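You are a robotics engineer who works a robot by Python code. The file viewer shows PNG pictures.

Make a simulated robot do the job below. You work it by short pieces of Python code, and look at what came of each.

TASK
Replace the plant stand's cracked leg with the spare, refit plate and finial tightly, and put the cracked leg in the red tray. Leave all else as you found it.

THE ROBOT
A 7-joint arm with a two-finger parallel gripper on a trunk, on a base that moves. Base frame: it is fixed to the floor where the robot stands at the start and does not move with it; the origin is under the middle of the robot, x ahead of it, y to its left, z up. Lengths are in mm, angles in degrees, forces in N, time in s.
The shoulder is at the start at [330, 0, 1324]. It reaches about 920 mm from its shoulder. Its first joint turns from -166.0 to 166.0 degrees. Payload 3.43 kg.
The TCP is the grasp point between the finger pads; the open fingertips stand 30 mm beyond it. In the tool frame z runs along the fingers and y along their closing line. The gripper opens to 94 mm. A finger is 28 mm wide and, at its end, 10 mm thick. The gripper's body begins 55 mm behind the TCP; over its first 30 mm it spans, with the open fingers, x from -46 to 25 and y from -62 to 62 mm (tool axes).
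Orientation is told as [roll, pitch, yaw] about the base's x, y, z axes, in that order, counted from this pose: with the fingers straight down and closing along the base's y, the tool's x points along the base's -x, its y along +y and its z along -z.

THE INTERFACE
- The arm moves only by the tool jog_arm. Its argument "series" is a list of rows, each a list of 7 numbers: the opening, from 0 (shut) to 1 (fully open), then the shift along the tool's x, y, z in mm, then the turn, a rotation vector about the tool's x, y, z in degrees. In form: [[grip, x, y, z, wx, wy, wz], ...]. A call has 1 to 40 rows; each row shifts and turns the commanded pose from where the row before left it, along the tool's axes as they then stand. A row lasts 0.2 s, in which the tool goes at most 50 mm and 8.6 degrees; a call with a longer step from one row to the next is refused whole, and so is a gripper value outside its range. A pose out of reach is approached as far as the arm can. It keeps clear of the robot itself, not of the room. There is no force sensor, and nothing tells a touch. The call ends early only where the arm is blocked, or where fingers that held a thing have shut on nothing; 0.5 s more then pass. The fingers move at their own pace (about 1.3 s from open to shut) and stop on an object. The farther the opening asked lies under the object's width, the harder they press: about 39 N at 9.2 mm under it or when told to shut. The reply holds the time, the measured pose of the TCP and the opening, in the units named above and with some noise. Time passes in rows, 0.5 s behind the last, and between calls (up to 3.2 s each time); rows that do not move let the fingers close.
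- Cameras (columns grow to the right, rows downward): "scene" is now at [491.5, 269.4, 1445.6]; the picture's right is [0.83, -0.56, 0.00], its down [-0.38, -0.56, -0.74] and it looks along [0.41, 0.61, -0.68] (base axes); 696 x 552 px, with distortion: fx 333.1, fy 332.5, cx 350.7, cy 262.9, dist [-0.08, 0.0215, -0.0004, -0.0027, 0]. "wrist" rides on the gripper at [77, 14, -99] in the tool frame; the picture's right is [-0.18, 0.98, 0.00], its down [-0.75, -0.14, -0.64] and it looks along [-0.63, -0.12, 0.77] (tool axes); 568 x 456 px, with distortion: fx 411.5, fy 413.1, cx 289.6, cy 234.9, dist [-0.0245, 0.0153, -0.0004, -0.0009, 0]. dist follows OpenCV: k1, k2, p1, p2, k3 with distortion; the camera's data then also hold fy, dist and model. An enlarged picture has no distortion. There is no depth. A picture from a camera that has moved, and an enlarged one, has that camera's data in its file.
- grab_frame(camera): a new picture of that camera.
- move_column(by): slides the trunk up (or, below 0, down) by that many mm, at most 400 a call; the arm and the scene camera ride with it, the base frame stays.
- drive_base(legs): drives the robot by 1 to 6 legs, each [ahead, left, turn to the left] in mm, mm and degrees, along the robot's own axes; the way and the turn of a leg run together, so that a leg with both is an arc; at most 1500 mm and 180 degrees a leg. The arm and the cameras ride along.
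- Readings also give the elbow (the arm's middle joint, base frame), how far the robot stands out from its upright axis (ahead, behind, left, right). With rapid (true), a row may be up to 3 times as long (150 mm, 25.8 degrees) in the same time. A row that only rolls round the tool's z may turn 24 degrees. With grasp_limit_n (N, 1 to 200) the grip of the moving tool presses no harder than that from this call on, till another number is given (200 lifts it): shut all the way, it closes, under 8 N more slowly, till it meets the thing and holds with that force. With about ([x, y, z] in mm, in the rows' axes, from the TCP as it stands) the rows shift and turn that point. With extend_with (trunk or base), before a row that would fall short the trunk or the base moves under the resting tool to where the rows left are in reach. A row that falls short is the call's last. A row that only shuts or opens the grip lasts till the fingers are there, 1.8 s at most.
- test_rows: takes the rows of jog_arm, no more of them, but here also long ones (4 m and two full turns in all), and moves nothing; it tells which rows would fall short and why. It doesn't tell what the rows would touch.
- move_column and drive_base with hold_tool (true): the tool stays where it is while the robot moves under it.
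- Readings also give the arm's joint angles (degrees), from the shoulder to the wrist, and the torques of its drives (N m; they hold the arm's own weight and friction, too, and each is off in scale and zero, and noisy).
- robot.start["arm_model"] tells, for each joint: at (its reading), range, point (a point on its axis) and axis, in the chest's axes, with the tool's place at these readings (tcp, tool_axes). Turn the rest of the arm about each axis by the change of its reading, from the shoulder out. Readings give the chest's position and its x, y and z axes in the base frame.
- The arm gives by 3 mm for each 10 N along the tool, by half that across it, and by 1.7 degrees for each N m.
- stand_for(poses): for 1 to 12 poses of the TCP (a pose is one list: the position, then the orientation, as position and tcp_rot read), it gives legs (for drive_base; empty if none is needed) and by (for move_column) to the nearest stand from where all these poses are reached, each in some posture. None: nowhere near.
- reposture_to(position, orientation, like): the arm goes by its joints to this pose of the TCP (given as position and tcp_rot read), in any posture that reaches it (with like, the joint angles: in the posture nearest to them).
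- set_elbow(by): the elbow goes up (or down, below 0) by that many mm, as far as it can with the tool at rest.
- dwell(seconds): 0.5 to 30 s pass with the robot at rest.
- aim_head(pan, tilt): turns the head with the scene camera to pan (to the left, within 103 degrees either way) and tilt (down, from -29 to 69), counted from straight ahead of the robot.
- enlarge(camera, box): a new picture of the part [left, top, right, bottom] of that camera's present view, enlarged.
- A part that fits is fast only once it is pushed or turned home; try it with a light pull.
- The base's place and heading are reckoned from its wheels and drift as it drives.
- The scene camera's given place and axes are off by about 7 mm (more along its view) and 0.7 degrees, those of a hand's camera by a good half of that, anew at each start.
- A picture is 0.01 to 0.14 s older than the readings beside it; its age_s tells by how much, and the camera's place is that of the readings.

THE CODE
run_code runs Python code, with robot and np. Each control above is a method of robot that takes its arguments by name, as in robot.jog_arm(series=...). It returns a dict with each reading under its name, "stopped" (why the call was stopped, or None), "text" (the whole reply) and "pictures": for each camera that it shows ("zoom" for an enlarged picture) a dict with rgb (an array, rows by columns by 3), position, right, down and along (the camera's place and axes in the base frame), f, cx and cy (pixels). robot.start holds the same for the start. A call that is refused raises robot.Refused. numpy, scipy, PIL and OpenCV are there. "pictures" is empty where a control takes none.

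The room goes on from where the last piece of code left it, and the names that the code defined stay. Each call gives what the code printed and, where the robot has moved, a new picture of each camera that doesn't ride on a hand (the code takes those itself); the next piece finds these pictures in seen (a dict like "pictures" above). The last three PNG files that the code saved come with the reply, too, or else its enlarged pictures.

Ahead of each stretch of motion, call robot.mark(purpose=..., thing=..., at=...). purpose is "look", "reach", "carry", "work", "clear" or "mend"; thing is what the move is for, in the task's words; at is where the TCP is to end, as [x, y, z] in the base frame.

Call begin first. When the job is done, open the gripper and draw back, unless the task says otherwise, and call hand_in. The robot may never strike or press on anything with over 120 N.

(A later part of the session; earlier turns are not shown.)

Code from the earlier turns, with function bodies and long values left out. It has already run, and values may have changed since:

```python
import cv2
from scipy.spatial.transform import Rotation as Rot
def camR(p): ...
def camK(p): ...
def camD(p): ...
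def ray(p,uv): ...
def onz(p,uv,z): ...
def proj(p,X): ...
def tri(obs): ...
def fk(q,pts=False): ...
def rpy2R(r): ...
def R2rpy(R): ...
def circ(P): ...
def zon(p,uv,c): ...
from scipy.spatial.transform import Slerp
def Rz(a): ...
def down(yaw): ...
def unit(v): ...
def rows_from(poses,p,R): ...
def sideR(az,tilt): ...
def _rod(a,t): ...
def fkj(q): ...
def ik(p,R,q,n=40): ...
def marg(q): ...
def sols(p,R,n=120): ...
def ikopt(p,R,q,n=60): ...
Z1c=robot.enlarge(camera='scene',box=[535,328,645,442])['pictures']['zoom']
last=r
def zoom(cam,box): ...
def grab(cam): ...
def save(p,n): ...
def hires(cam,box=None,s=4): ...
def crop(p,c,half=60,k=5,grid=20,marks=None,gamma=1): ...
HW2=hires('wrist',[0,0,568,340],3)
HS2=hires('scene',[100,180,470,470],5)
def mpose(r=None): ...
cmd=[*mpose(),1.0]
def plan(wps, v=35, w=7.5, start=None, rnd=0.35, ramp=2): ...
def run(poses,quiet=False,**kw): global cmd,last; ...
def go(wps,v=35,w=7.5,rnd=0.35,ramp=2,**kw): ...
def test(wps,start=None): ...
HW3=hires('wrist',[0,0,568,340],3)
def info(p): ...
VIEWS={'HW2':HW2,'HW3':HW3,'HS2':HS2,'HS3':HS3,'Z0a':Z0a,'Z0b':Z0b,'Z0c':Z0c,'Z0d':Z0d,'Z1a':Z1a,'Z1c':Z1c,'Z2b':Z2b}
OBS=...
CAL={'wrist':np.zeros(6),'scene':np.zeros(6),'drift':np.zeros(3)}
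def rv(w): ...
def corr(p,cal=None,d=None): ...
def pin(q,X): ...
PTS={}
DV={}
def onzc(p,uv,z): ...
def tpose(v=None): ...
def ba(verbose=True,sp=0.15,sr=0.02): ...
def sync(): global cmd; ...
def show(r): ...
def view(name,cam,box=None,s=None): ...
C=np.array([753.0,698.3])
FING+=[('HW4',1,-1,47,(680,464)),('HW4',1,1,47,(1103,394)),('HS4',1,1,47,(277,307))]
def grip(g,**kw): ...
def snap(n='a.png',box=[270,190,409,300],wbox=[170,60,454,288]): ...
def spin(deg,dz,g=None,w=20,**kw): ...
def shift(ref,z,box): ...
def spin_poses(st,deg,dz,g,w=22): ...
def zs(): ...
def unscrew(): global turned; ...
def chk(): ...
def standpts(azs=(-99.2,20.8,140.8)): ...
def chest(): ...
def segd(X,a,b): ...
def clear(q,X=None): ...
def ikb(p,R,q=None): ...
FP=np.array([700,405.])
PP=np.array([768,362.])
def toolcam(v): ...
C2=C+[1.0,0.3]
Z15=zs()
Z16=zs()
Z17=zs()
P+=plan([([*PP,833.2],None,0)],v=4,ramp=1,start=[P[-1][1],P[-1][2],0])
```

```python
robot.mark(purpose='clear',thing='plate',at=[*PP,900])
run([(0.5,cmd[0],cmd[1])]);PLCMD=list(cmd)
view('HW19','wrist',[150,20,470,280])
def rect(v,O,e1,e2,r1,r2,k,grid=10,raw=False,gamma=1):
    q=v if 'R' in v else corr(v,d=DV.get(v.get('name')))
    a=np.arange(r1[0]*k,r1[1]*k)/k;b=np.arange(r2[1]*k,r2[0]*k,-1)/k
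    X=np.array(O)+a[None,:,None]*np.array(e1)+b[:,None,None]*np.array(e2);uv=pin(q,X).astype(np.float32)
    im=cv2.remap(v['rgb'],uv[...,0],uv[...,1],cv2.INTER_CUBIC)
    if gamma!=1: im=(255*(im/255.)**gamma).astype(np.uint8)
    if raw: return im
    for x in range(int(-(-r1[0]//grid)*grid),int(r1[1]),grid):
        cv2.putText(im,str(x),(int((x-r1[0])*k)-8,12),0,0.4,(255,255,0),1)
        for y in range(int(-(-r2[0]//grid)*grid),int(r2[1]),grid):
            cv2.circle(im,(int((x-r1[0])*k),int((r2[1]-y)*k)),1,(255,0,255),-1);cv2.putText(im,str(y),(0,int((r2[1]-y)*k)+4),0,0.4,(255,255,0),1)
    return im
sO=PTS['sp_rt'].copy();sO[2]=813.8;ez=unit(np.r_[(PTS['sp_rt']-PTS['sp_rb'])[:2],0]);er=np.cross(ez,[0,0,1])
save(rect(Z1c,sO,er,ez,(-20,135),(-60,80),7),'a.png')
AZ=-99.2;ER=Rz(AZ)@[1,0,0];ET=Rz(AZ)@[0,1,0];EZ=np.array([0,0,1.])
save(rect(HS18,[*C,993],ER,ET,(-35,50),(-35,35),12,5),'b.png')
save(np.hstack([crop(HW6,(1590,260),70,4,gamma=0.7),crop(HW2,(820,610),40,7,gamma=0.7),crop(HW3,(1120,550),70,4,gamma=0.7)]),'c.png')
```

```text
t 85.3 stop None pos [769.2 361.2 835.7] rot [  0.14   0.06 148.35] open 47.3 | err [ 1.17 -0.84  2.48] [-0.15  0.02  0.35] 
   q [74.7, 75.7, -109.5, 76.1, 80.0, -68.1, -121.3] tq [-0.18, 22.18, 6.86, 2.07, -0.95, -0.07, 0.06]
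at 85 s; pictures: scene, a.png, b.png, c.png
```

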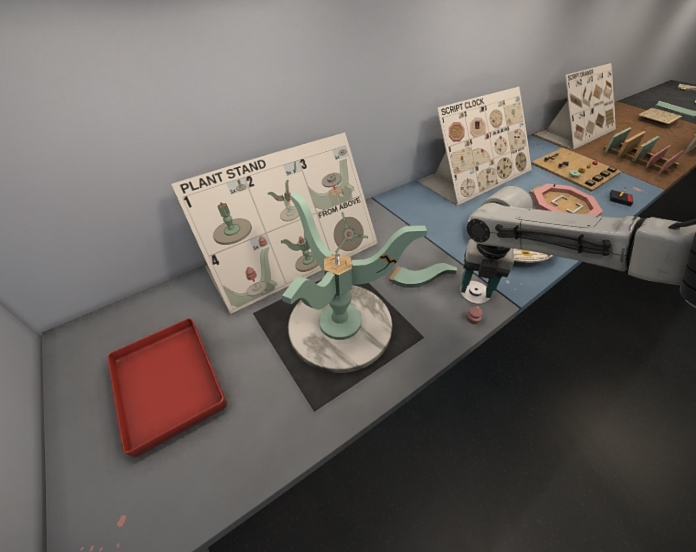

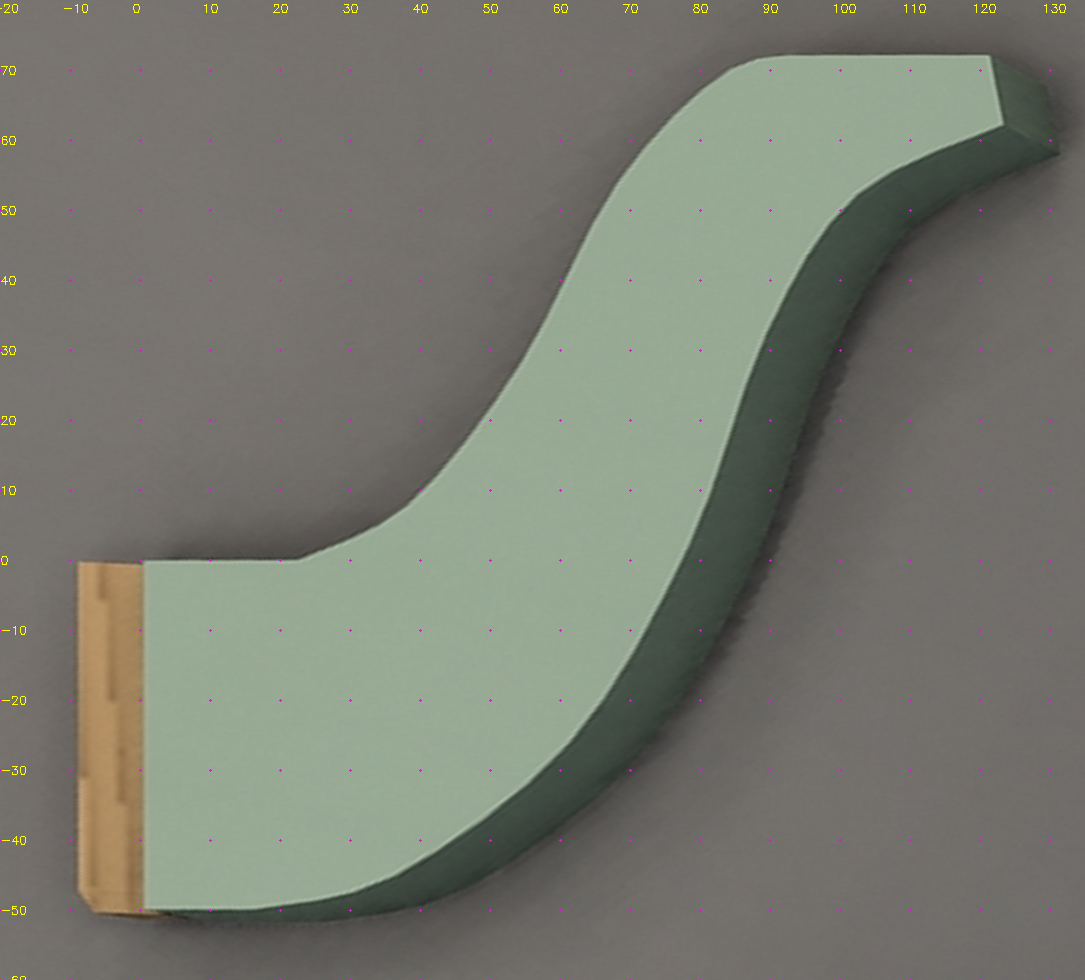

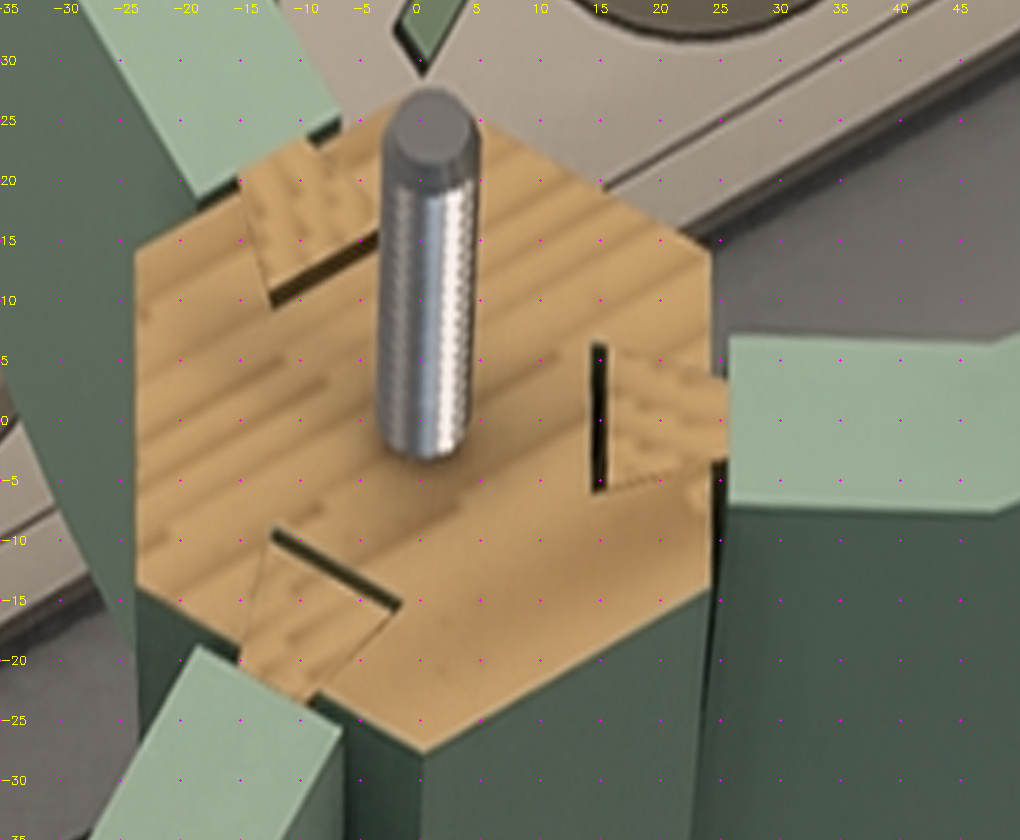

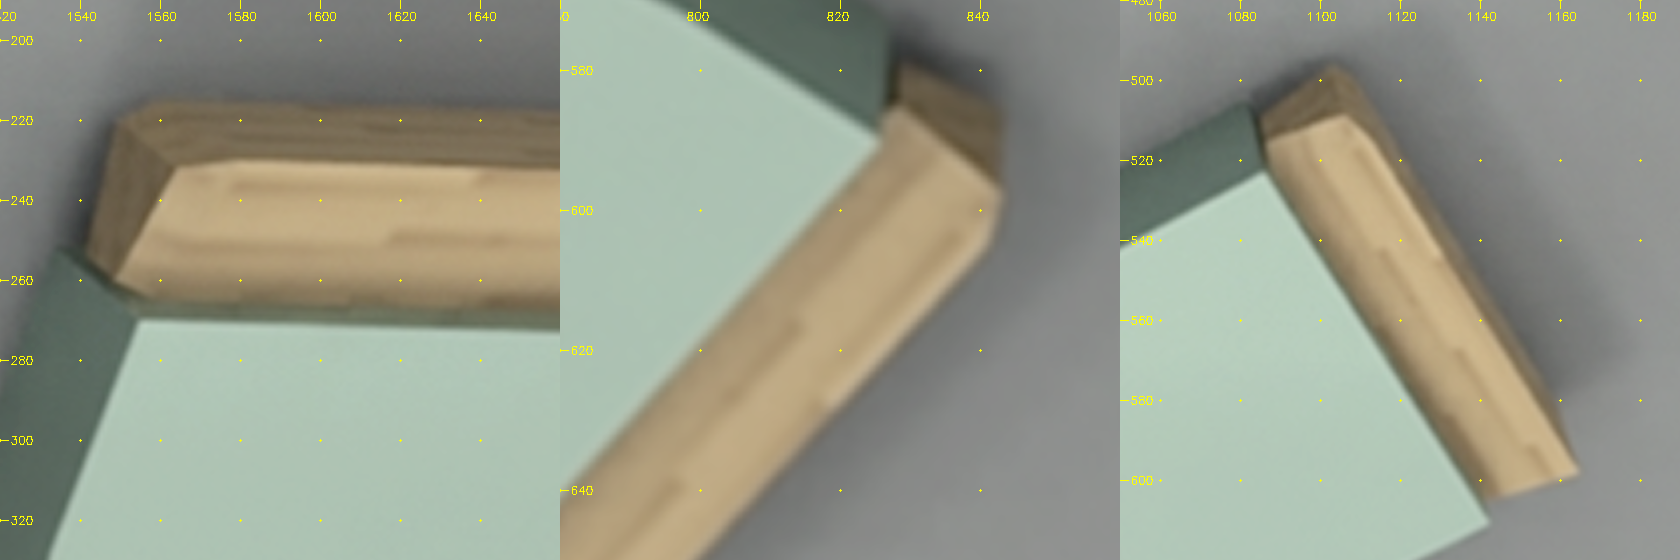

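```python
C=np.array([753.0,698.1])
G0=np.r_[C,969.4]+48.9*ER-24.5*ET;RS=sideR(AZ,7.9);print(G0,R2rpy(RS))
tr=onzc(HS2,[[58,915],[520,711],[688,1147],[137,1446]],825);print(tr,tr.mean(0),np.linalg.norm(np.diff(tr,axis=0),axis=1))
TRC=tr.mean(0)
way=[([*PP,900],None,0.6),([680,470,965],Slerp([0,1],Rot.from_matrix([cmd[1],RS]))(0.55).as_matrix(),0.8),(G0-50*ET+25*ER,RS,0.8),(G0-30*ET,RS,0.8),(G0,RS,0.8),(G0+[0,0,70],RS,0.8)]
print(test(way))
def sim(P,q=None,every=3,X=None,opt=2):
    q=np.array(last['joint angles']) if q is None else q;o,Rc=chest()
    for i,(g,p,R) in enumerate(P):
        q=ikopt(Rc.T@(p-o),Rc.T@R,q,opt)
        if i%every==0 or i==len(P)-1: print(i,p.round(),q.round(),round(marg(q)),clear(q,X))
    return q
qs=sim(plan(way,v=40,w=8.3))
```

```text
[721.   653.75 969.4 ] [-90.    7.9  80.8]
[[ 783.27 1172.09  825.  ]
 [ 840.81 1007.65  825.  ]
 [ 629.82  934.23  825.  ]
 [ 576.89 1096.78  825.  ]] [ 707.7  1052.69  825.  ] [174.21 223.39 170.96]
every row is in reach
0 [768. 362. 846.] [  76.   75. -107.   78.   78.  -71. -121.] 40 {'upper': 311, 'fore': 76, 'wrist': 71, 'hand': 127, 'elbow': array([ 447.,  310., 1166.])}
3 [752. 382. 912.] [  86.   74. -100.   97.   71.  -73. -109.] 42 {'upper': 372, 'fore': 90, 'wrist': 85, 'hand': 111, 'elbow': array([ 395.,  272., 1166.])}
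6 [715. 427. 939.] [102.  59. -99. 119.  45. -70. -92.] 28 {'upper': 425, 'fore': 132, 'wrist': 127, 'hand': 85, 'elbow': array([ 298.,  274., 1077.])}
9 [685. 482. 961.] [ 117.   39. -110.  131.   14.  -64.  -84.] 16 {'upper': 444, 'fore': 179, 'wrist': 165, 'hand': 80, 'elbow': array([222., 355., 974.])}
12 [673. 562. 967.] [ 136.   24. -138.  126.  -28.  -46.  -61.] 9 {'upper': 439, 'fore': 204, 'wrist': 193, 'hand': 92, 'elbow': array([181., 452., 923.])}
15 [679. 647. 969.] [ 143.   14. -152.  109.  -76.  -42.  -18.] -5 {'upper': 423, 'fore': 174, 'wrist': 152, 'hand': 71, 'elbow': array([195., 520., 905.])}
18 [ 721.  654. 1026.] [ 134.    4. -139.  112.  -64.  -40.  -38.] 8 {'upper': 390, 'fore': 103, 'wrist': 96, 'hand': 38, 'elbow': array([235., 572., 900.])}
19 [ 721.  654. 1039.] [ 131.    3. -136.  114.  -61.  -41.  -41.] 11 {'upper': 386, 'fore': 94, 'wrist': 89, 'hand': 38, 'elbow': array([238., 578., 900.])}
at 85 s; pictures: scene
```

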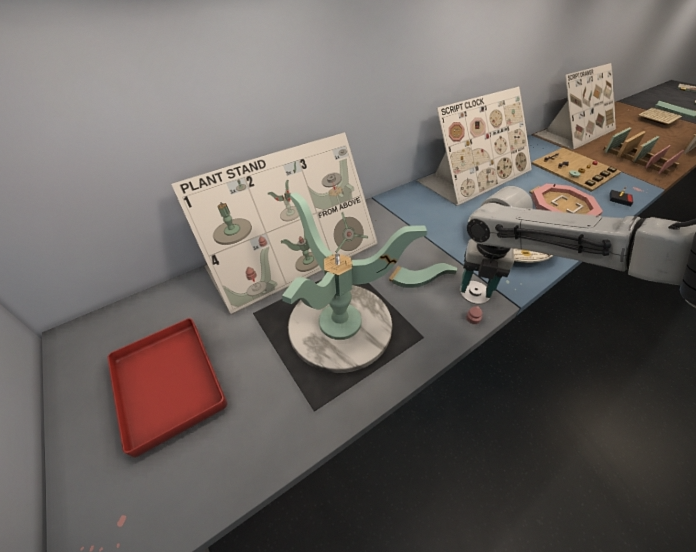

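```python
im=rect(Z1c,sO,er,ez,(-20,135),(-60,80),7,raw=True).astype(int)
m=((im[...,1]-im[...,0]>8)&(im[...,1]>135)).astype(np.uint8)
cn=max(cv2.findContours(m,cv2.RETR_EXTERNAL,cv2.CHAIN_APPROX_NONE)[0],key=len)[:,0]
OUT=np.c_[cn[:,0]/7-20-0.5,80-cn[:,1]/7][::14]
def legcloud(O,e1,e2,e3): return np.concatenate([O+np.outer(np.r_[OUT[:,0],-10,-10],e1)+np.outer(np.r_[OUT[:,1],0,-50],e2)+t*e3 for t in (-7,7)])
def cloud(azs=(-99.2,20.8,140.8)):
    X=[legcloud(np.r_[C,993]+25*(Rz(a)@[1,0,0]),Rz(a)@[1,0,0],EZ,Rz(a)@[0,1,0]) for a in azs]
    th=np.linspace(0,2*np.pi,24,endpoint=False)
    for c,r,z in [(C,28,993),(C,28,975),(C,28,960),(C,28,940),(C,28,910),(C,4,1015),(C,110,825),(FP,16,815),(FP,3,840),(PP,15,812),(PP,36,803)]: X.append(np.c_[c[0]+r*np.cos(th),c[1]+r*np.sin(th),np.full(24,z)])
    return np.concatenate(X)
def handd(p,R,g,X):
    Y=(X-p)@R;h=max(g*47,0)
    B={'fing':[([-14,h,5],[14,h+13,30]),([-14,-h-13,5],[14,-h,30]),([-15,h,-55],[15,h+22,5]),([-15,-h-22,-55],[15,-h,5])],'body':[([-46,-66,-130],[28,66,-55])],'cam':[([55,-12,-135],[110,45,-75])]}
    return {k:round(min(np.linalg.norm(np.maximum(np.maximum(np.array(a)-Y,Y-np.array(b)),0),axis=1).min() for a,b in v)) for k,v in B.items()}
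def pathd(P,X):
    D=[handd(p,R,g,X) for g,p,R in P];return {k:min((d[k],i) for i,d in enumerate(D)) for k in D[0]}
way=[([*PP,905],None,0.55),([665,470,965],Slerp([0,1],Rot.from_matrix([cmd[1],RS]))(0.55).as_matrix(),0.75),(G0-45*ET+15*ER,RS,0.75),(G0-28*ET,RS,0.75)]
P=plan(way,v=40,w=8.0,ramp=3);print(len(P),pathd(P[4:],cloud()),handd(G0,RS,0.75,cloud()),handd(G0+[0,0,60],RS,0.55,cloud((20.8,140.8))))
t=robot.test_rows(series=rows_from(P+plan([(G0,RS,0.75),(G0+[0,0,70],RS,0.75)],start=[P[-1][1],P[-1][2],0.75]),cmd[0],cmd[1]))['text'];print(t)
if t.startswith('every') and min(v[0] for v in pathd(P[4:],cloud()).values())>12:
    robot.mark(purpose='reach',thing='cracked leg',at=G0.tolist())
    run(P);print(last['elbow'],clear(np.array(last['joint angles'])))
    view('HW20','wrist');save(HW20,'a.png');Z20=zs();save(Z20,'b.png')
```

```text
19 {'fing': (13, 14), 'body': (43, 14), 'cam': (121, 14)} {'fing': 7, 'body': 29, 'cam': 93} {'fing': 12, 'body': 37, 'cam': 120}
every row is in reach
t 89.6 stop None pos [693.4 658.1 971. ] rot [-89.91   7.78  80.92] open 68.8 | err [ 0.06 -0.17  1.59] [0.13 0.07 0.1 ] 
   q [117.8, 16.5, -133.2, 107.4, -72.8, -48.3, -15.7] tq [-0.2, -1.62, 1.7, 10.82, -1.04, 0.02, -0.15]
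[231.5, 497.5, 911.3] {'upper': 415, 'fore': 160, 'wrist': 137, 'hand': 54, 'elbow': array([229., 496., 910.])}
at 90 s; pictures: scene, a.png, b.png
```

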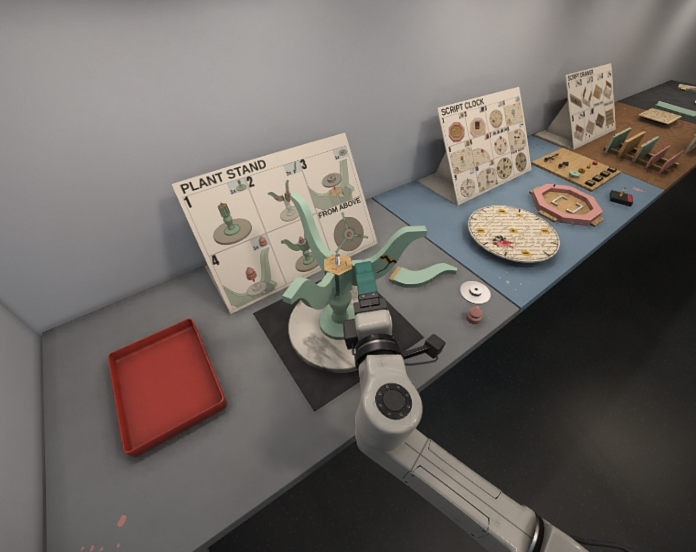

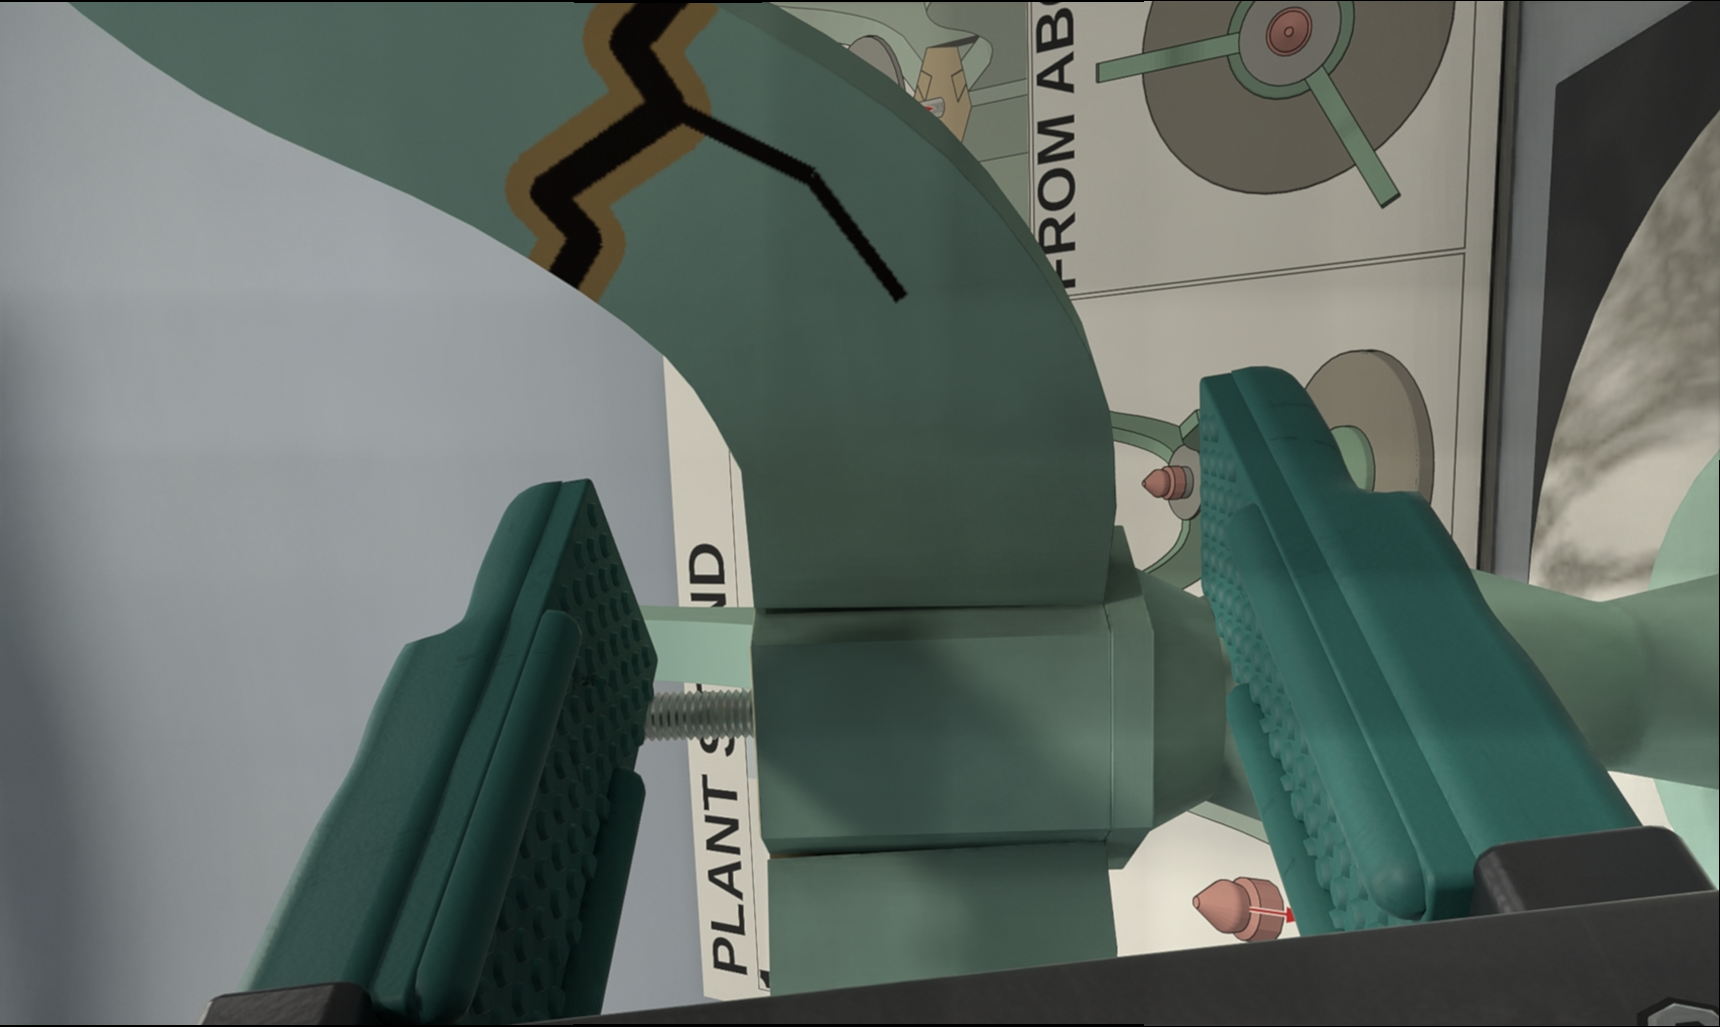

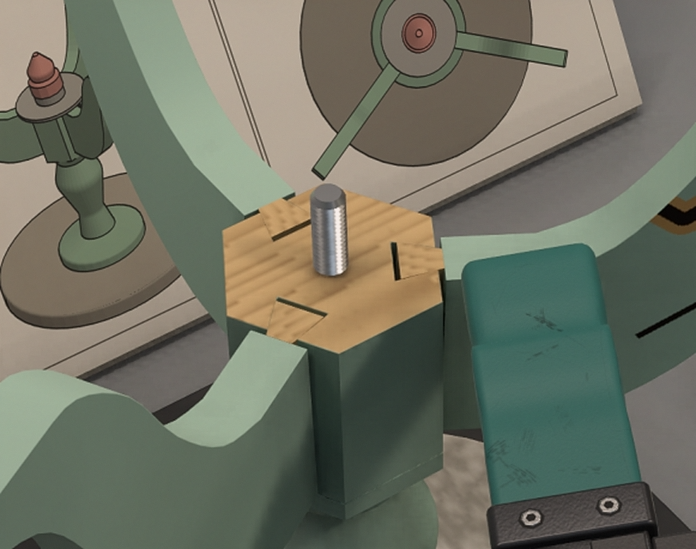

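```python
VIEWS.update(HW6=HW6,HW14=HW14,HW15=HW15,HW17=HW17,HW20=HW20,HW11=HW11,HW12=HW12)
OBS['C1']['HW20']=(1289,31.5);OBS['M2']['HW20']=(1556,86);OBS['crk']['HW20']=(901,298)
OBS['M1'].update(HW14=(1557,84),HW15=(1626,130),HW17=(1568,99));OBS['M3'].update(HW6=(244,317),HW15=(48,39),HW17=(116,14))
OBS['d5'].update(HW11=(1135,262),HW12=(1151,302),HW6=(1369,852));OBS['d1']['HW6']=(1696,874);OBS['sp_rb']['HW6']=(1554.5,270)
OBS['sp_rb'].update(HW2=(826,591),HW3=(1086.5,522.5));OBS['sp_rb'].pop('HS2')
OBS['d6']={'HW11':(563,340),'HW12':(548,388),'HW2':(449,397),'HS2':(1881,646),'HW6':(1431,720)}
OBS['crk2']={'HW14':(1346,163),'HW15':(1438,268),'HW17':(1361,192)}
OBS['stud']={'HW14':(907.5,428),'HW15':(918,605)}
OBS['hb']={'HW14':(868,69),'HW15':(870,146),'HW17':(873,92),'HW6':(881,130)}
OBS['pk']={'HW14':(303,968),'HW17':(301,983)}
OBS['cf']={'HW20':(1197,902),'HS2':(811,460)}
OBS['cf2']={'HW20':(1144,484),'HS2':(1072,305.5)}
FING+=[('HW20',1,-1,68.8,(589,479)),('HW20',1,1,68.8,(1201,379))]
CAL0={k:v.copy() for k,v in CAL.items()};PTS0=dict(PTS)
ba(True,0.9,0.08)
T=toolcam(HW20)
for z in (44,45,46,47):
    X=onz(T,[[755,608],[1104,604],[742,470]],z);print(X.round(2).tolist(),np.linalg.norm(X[1]-X[0]),np.degrees(np.arctan2(*(X[1]-X[0])[:2])))
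```

```text
M1 [681.4 532.6 801.9] {}
M2 [934.  628.3 801.5] {}
M3 [835.2 878.7 804.4] {'HW2': [0.3, -1.9], 'HW6': [4.2, -1063.5], 'HW15': [0.2, 1.9]}
M4 [586.5 783.9 800.5] {}
C1 [995.7 616.5 852.9] {}
tip [ 753.1  697.1 1044.1] {}
sp_rt [883.4 508.2 812.3] {'HW2': [-2.4, 0.0]}
sp_rb [850.3 544.2 811.2] {'HW3': [2.3, -0.2], 'Z0c': [2.3, -0.4], 'HW6': [-108.0, 1.6]}
sp_t1 [844.4 372.6 812.7] {}
sp_t2 [836.3 378.2 812.2] {}
d1 [762.6 287.  827.6] {'HW2': [2.2, -4.2], 'HW3': [-27.1, 9.7], 'HW6': [2.7, -1.3]}
d2 [797.  274.6 799.6] {}
d3 [808.7 245.7 799.9] {}
d4 [762.7 234.6 799.9] {}
d5 [692.3 367.8 799. ] {'HW4': [-2.2, -1.0], 'HW6': [22.8, 1.5]}
f_nt [ 723.   551.5 1059.8] {}
f_nb [ 722.8  549.7 1050.1] {}
f_ft [ 736.4  549.2 1060.2] {}
crk [735.1 629.3 969.8] {}
g1 [ 633.8  785.2 1060.2] {'Z0a': [-0.8, 1.6]}
g2 [ 642.3  796.1 1060.4] {}
h1 [ 893.1  742.  1060.8] {}
d6 [743.8 412.  800.6] {'HW6': [-5.1, -1.6]}
crk2 [745.5 626.3 964.6] {}
stud [ 749.   698.5 1009.1] {}
hb [772.5 696.  907.3] {'HW15': [-0.1, -7.5], 'HW6': [-0.8, 150.8]}
pk [ 493.  1084.7  806.6] {}
cf [910.8 872.1 874.7] {}
cf2 [969.5 744.  890.9] {}
fing HW3 -1 1 [ 0.1 -6.1]
fing HS3 1 1 [-3.8 -0.7]
fing HS3 -1 1 [-2.6 -3.5]
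cost 3262.1841059011667 {'wrist': array([-3.76, -1.7 ,  0.26, -0.17,  0.25, -0.19]), 'scene': array([ 1.98, -9.49, -0.03,  0.07,  0.25,  0.57]), 'drift': array([  4.91, -13.09,   0.3 ])} [13.68 29.42  0.63] 
sd [0.21 0.48 0.71 0.06 0.07 0.07 0.59 0.76 0.62 0.05 0.05 0.04 0.93 1.33 0.08 0.15 0.72 0.2 ] 
sd tip [0.45 0.39 0.77]
{'HW2': array([-0.35, -1.32,  0.31, -0.01,  0.02, -0.04]), 'HW3': array([-0.12,  0.11,  0.87, -0.02,  0.03, -0.05]), 'HW4': array([ 0.05,  0.44,  0.28, -0.  ,  0.03, -0.13]), 'HW6': array([10.24, -2.62, 17.05, -0.05, -6.45, -8.47]), 'HW14': array([-0.28,  1.06, -0.7 ,  0.03,  0.01,  0.14]), 'HW15': array([-0.29,  1.62, -1.64,  0.04,  0.11,  0.07]), 'HW17': array([-0.66,  1.11,  0.03,  0.06,  0.07,  0.19]), 'HW20': array([-0.16,  0.53, -0.82, -0.03, -0.  , -0.07]), 'HW11': array([ 0.32,  0.14, -0.08,  0.  , -0.01, -0.  ]), 'HW12': array([ 0.21,  0.76, -0.07,  0.01, -0.01,  0.  ])}
[[-17.54, -24.11, 44.0], [-25.58, 24.18, 44.0], [3.97, -20.53, 44.0]] 48.950827978096676 -9.451412720083361
[[-18.22, -24.35, 45.0], [-26.32, 24.28, 45.0], [3.44, -20.75, 45.0]] 49.29623784240704 -9.451412720083345
[[-18.9, -24.6, 46.0], [-27.05, 24.37, 46.0], [2.91, -20.97, 46.0]] 49.64164770671739 -9.451412720083349
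[[-19.58, -24.84, 47.0], [-27.79, 24.47, 47.0], [2.38, -21.19, 47.0]] 49.987057571027755 -9.451412720083333
at 90 s; pictures: none, as the robot has not moved
```

```python
OBS['M4']['HW6']=OBS['M3'].pop('HW6');OBS['hb'].pop('HW6')
ba(True,0.9,0.08)
T=toolcam(HW20)
for z in (45,46,47):
    X=onz(T,[[755,608],[1104,604],[742,470]],z);print(X.round(2).tolist(),np.linalg.norm(X[1]-X[0]),np.degrees(np.arctan2(*(X[1]-X[0])[:2])))
```

```text
M1 [681.7 532.4 801.8] {}
M2 [933.3 628.7 802.6] {}
M3 [837.7 880.4 802. ] {}
M4 [585.7 784.2 802.6] {}
C1 [994.9 617.  853.9] {}
tip [ 753.   697.5 1045. ] {}
sp_rt [883.  508.9 813.4] {}
sp_rb [848.7 544.9 813.1] {}
sp_t1 [844.2 373.4 813.5] {}
sp_t2 [836. 379. 813.] {}
d1 [779.  262.3 799.3] {}
d2 [797.6 273.7 799.2] {}
d3 [809.4 244.7 799.5] {}
d4 [763.4 233.4 799.4] {}
d5 [692.8 367.  799.3] {}
f_nt [ 722.7  552.1 1060.9] {}
f_nb [ 722.5  550.3 1051.1] {}
f_ft [ 736.   549.8 1061.2] {}
crk [735.3 629.6 970.1] {}
g1 [ 633.4  785.5 1061.3] {'Z0a': [-0.8, 1.8]}
g2 [ 642.   796.4 1061.5] {}
h1 [ 892.5  742.5 1061.7] {}
d6 [744.4 412.  799.4] {}
crk2 [748.2 626.9 969.9] {}
stud [ 752.2  697.  1014.1] {}
hb [780.5 692.4 940.3] {}
pk [ 512.5 1064.6  825.5] {}
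cf [910.4 872.6 875.6] {}
cf2 [969.1 744.5 891.9] {}
fing HW3 -1 1 [ 0.6 -5.8]
fing HS4 1 1 [3.3 0.4]
cost 40.205716844398104 {'wrist': array([-3.44, -1.68, -0.26, -0.18,  0.12, -0.19]), 'scene': array([  2.06, -10.19,  -0.69,   0.04,   0.21,   0.56]), 'drift': array([  4.94, -11.99,   0.28])} [13.75 29.42  0.76] 
sd [0.2  0.47 0.67 0.06 0.06 0.06 0.56 0.74 0.59 0.05 0.05 0.04 0.91 1.27 0.08 0.15 0.7  0.19] 
sd tip [0.41 0.36 0.73]
{'HW2': array([-0.03, -0.85,  0.46,  0.01,  0.01,  0.04]), 'HW3': array([-0.27, -0.35,  0.02, -0.04, -0.03,  0.1 ]), 'HW4': array([-0.39,  0.23,  0.27, -0.02, -0.02, -0.01]), 'HW6': array([-0.75,  0.07,  0.45, -0.01,  0.02, -0.32]), 'HW14': array([ 0.4 ,  0.31, -0.67,  0.  , -0.01, -0.  ]), 'HW15': array([-0.11,  0.9 , -0.69,  0.03, -0.  , -0.08]), 'HW17': array([-0.23,  0.41,  0.72,  0.05, -0.  ,  0.04]), 'HW20': array([-0.22,  0.82, -0.48, -0.03, -0.01, -0.03]), 'HW11': array([ 0.68, -0.41, -0.1 , -0.01, -0.01, -0.  ]), 'HW12': array([ 0.59,  0.22, -0.16,  0.  , -0.01, -0.01])}
[[-18.2, -24.49, 45.0], [-26.32, 24.27, 45.0], [3.53, -20.85, 45.0]] 49.43269867845614 -9.455422617523686
[[-18.88, -24.74, 46.0], [-27.06, 24.36, 46.0], [3.0, -21.07, 46.0]] 49.77809491801939 -9.455422617523704
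[[-19.56, -24.99, 47.0], [-27.79, 24.45, 47.0], [2.47, -21.29, 47.0]] 50.123491157582635 -9.455422617523705
at 90 s; pictures: none, as the robot has not moved
```

```python
G1=G0+[0,0,-1.7]+0.5*ET+0.5*ER
go([(G1,RS,0.72)],v=10,ramp=2)
view('HW21','wrist');save(HW21,'a.png');Z21=zs();save(Z21,'b.png')
```

```text
t 90.8 stop None pos [720.2 652.2 970.2] rot [-89.82   7.78  80.93] open 68.8 | err [-1.19 -1.02  2.55] [0.15 0.15 0.11] 
   q [114.0, 13.0, -124.6, 104.0, -72.4, -43.1, -17.3] tq [-2.09, -1.56, 1.77, 10.41, -0.93, 0.14, -0.07]
at 91 s; pictures: scene, a.png, b.png
```

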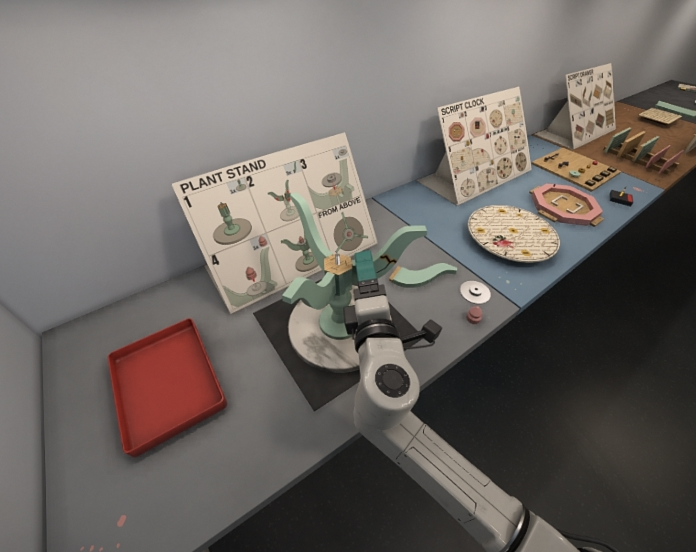

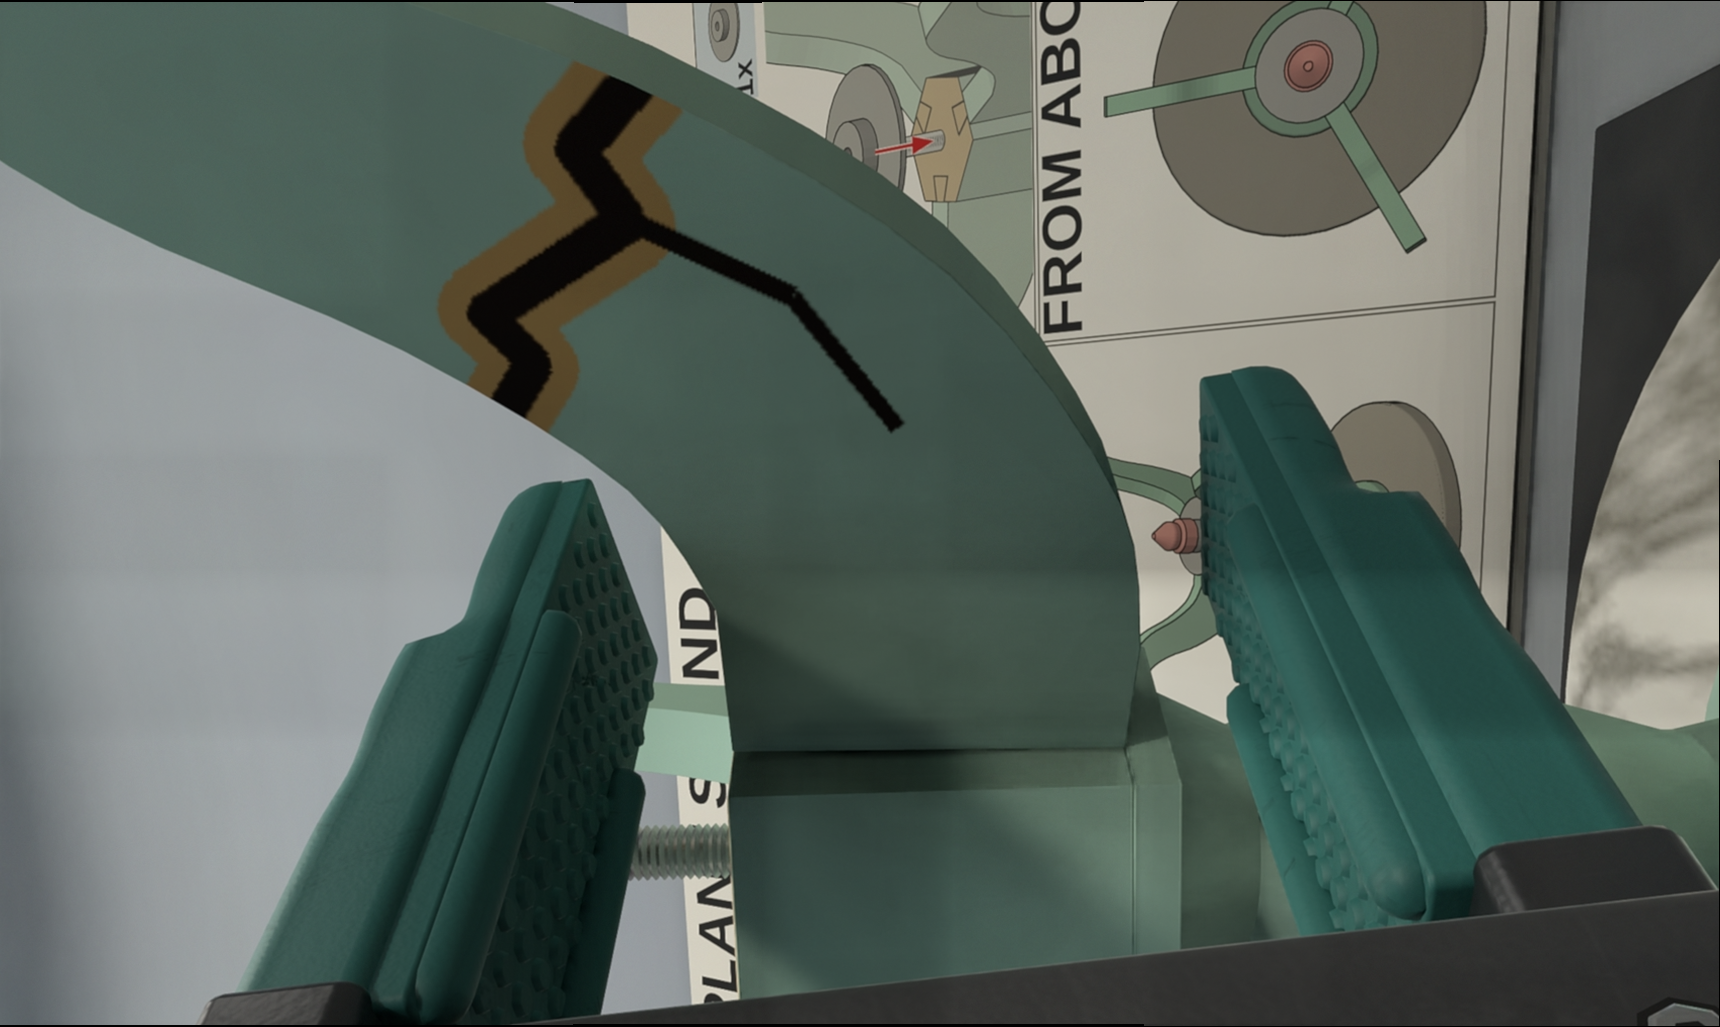

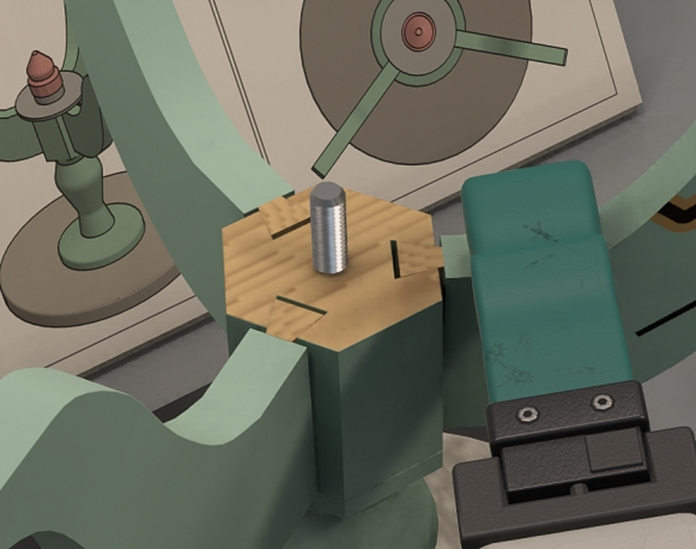

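```python
T=toolcam(HW21)
for z in (17,18,19,20):
    X=onz(T,[[733,751],[1126,748],[715,605]],z);print(X.round(2).tolist(),np.linalg.norm(X[1]-X[0]),np.degrees(np.arctan2(*(X[1]-X[0])[:2])))
robot.mark(purpose='work',thing='cracked leg',at=(G1+[0,0,60]).tolist())
grip(0)
view('HW22','wrist');save(HW22,'a.png');Z22=zs();save(Z22,'b.png');LCMD=list(cmd)
```

```text
[[-20.07, -25.6, 17.0], [-28.33, 23.0, 17.0], [2.05, -21.96, 17.0]] 49.29292443686134 -9.646548223071447
[[-20.93, -25.92, 18.0], [-29.26, 23.1, 18.0], [1.38, -22.24, 18.0]] 49.721116185617745 -9.646548223071438
[[-21.79, -26.23, 19.0], [-30.2, 23.21, 19.0], [0.71, -22.53, 19.0]] 50.149307934374136 -9.646548223071449
[[-22.65, -26.55, 20.0], [-31.13, 23.31, 20.0], [0.04, -22.81, 20.0]] 50.57749968313054 -9.646548223071438
t 92.3 stop None pos [720.5 652.9 969.4] rot [-89.98   8.61  81.07] open 50.2 | err [-0.86 -0.27  1.68] [-0.69  0.13  0.27] 
   q [113.8, 13.0, -124.4, 103.7, -72.7, -43.0, -17.6] tq [-1.38, -1.6, 1.55, 11.47, -1.07, 0.13, 0.2]
at 92 s; pictures: scene, a.png, b.png
```

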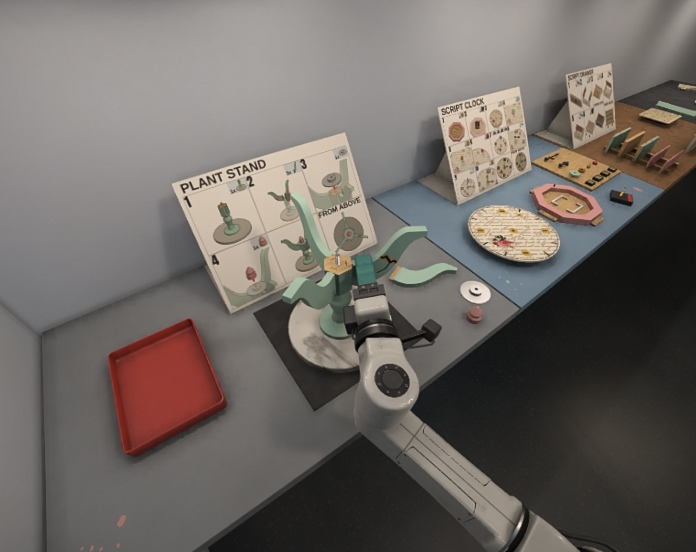

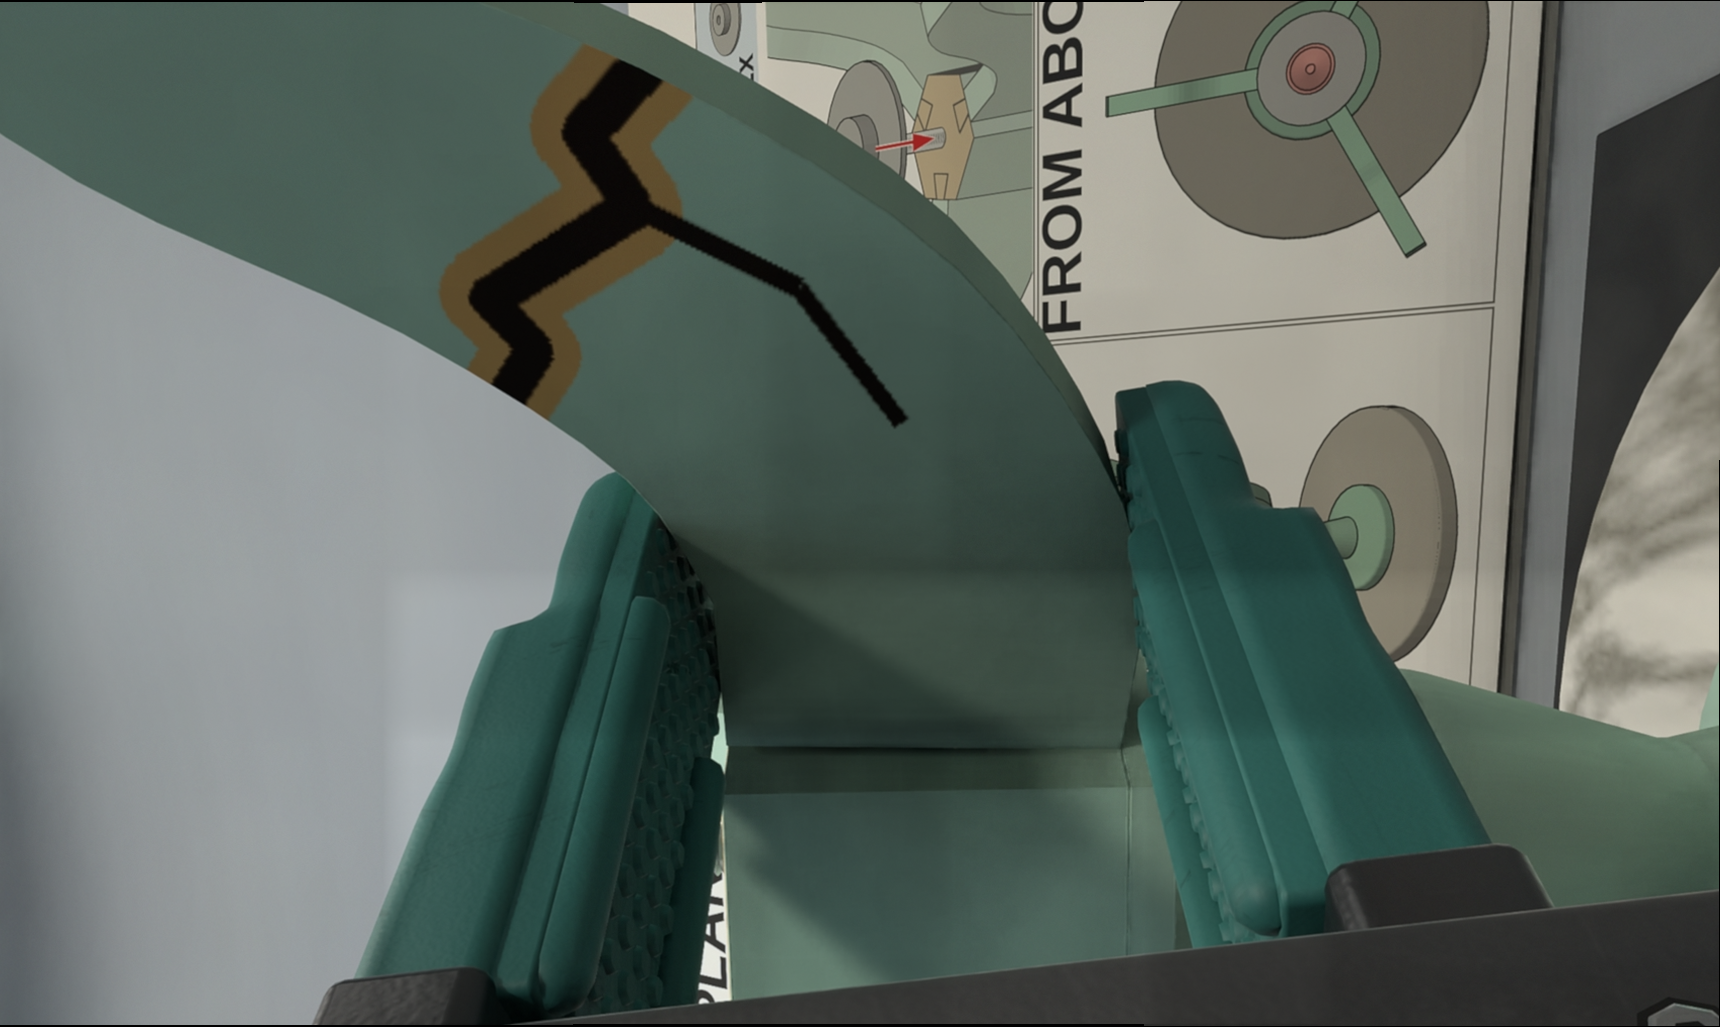

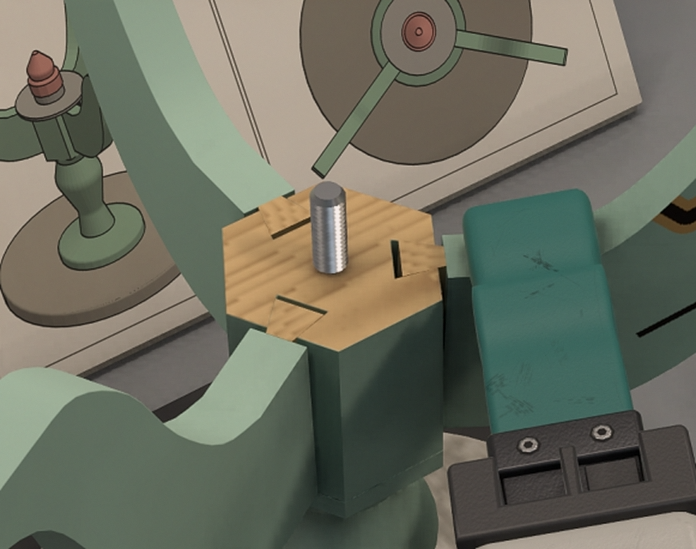

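```python
RS2=sideR(AZ,10.5);G2=G1-0.3*ER
go([(G2+[0,0,2],RS2,0),(G2+[0,0,25],RS2,0)],v=5,w=1.5,ramp=1)
view('HW23','wrist',[150,100,470,330]);save(HW23,'a.png');Z23=zs();save(Z23,'b.png')
```

```text
t 94.7 stop None pos [720.  651.7 993.6] rot [-89.95  10.3   80.83] open 50.0 | err [-1.45 -1.79  0.93] [0.21 0.01 0.03] 
   q [113.6, 11.1, -123.2, 107.5, -68.5, -43.4, -26.8] tq [-2.97, -3.59, 0.82, 10.23, -1.06, 0.83, 0.06]
at 95 s; pictures: scene, a.png, b.png
```

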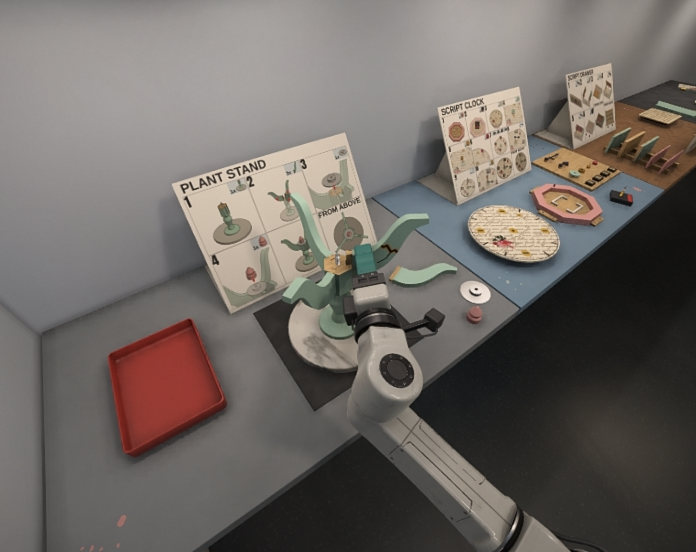

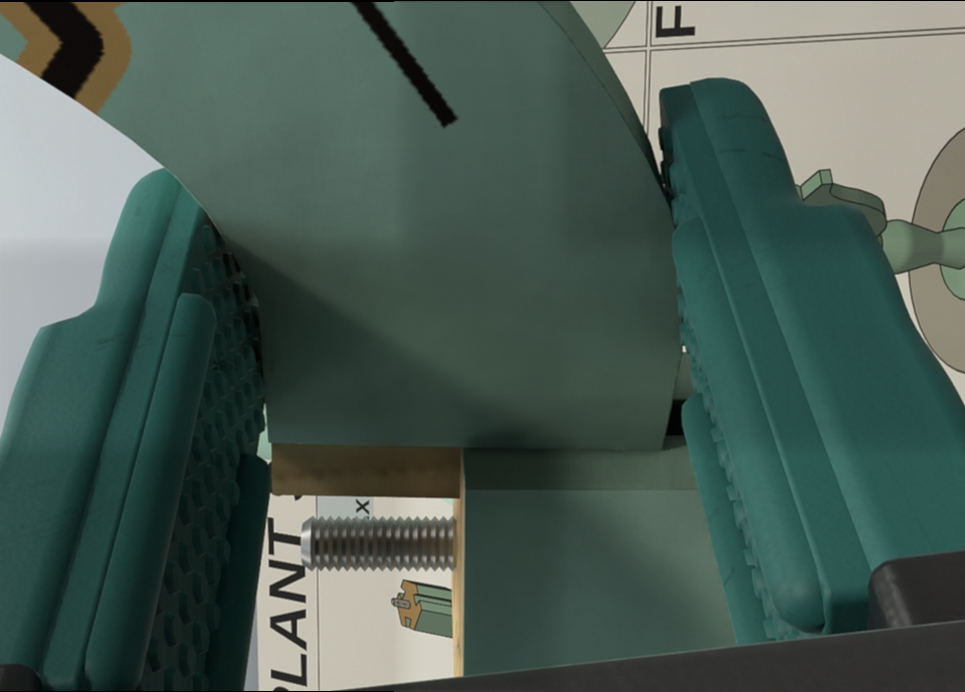

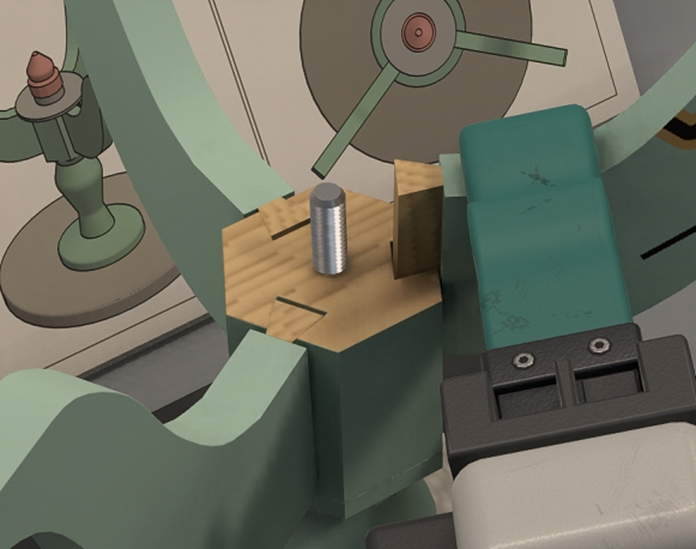

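```python
go([(G2+[0,0,46],RS2,0)],v=7,ramp=1)
view('HW24','wrist');Z24=zs()
go([(G2+[0,0,56],RS2,0)],v=5,ramp=1)
view('HW25','wrist');Z25=zs()
save(np.hstack([HW24['rgb'][500:1000,650:1350],HW25['rgb'][500:1000,650:1350]]),'a.png');save(np.hstack([Z24['rgb'],Z25['rgb']]),'b.png')
```

```text
t 95.8 stop None pos [ 720.2  651.3 1015.4] rot [-89.9   10.32  80.74] open 50.0 | err [-1.24 -2.19  1.7 ] [ 0.19  0.07 -0.08] 
   q [112.3, 9.6, -121.1, 110.5, -65.0, -44.1, -32.8] tq [-2.08, -2.2, 0.33, 11.26, -1.19, 0.69, -0.04]
t 96.7 stop None pos [ 720.9  652.7 1026.3] rot [-89.88  10.17  80.93] open 50.0 | err [-0.53 -0.74  2.59] [0.35 0.06 0.11] 
   q [111.4, 8.2, -119.6, 112.0, -63.2, -44.0, -36.3] tq [-1.32, -2.39, 1.83, 10.0, -1.24, 0.4, 0.08]
at 97 s; pictures: scene, a.png, b.png
```

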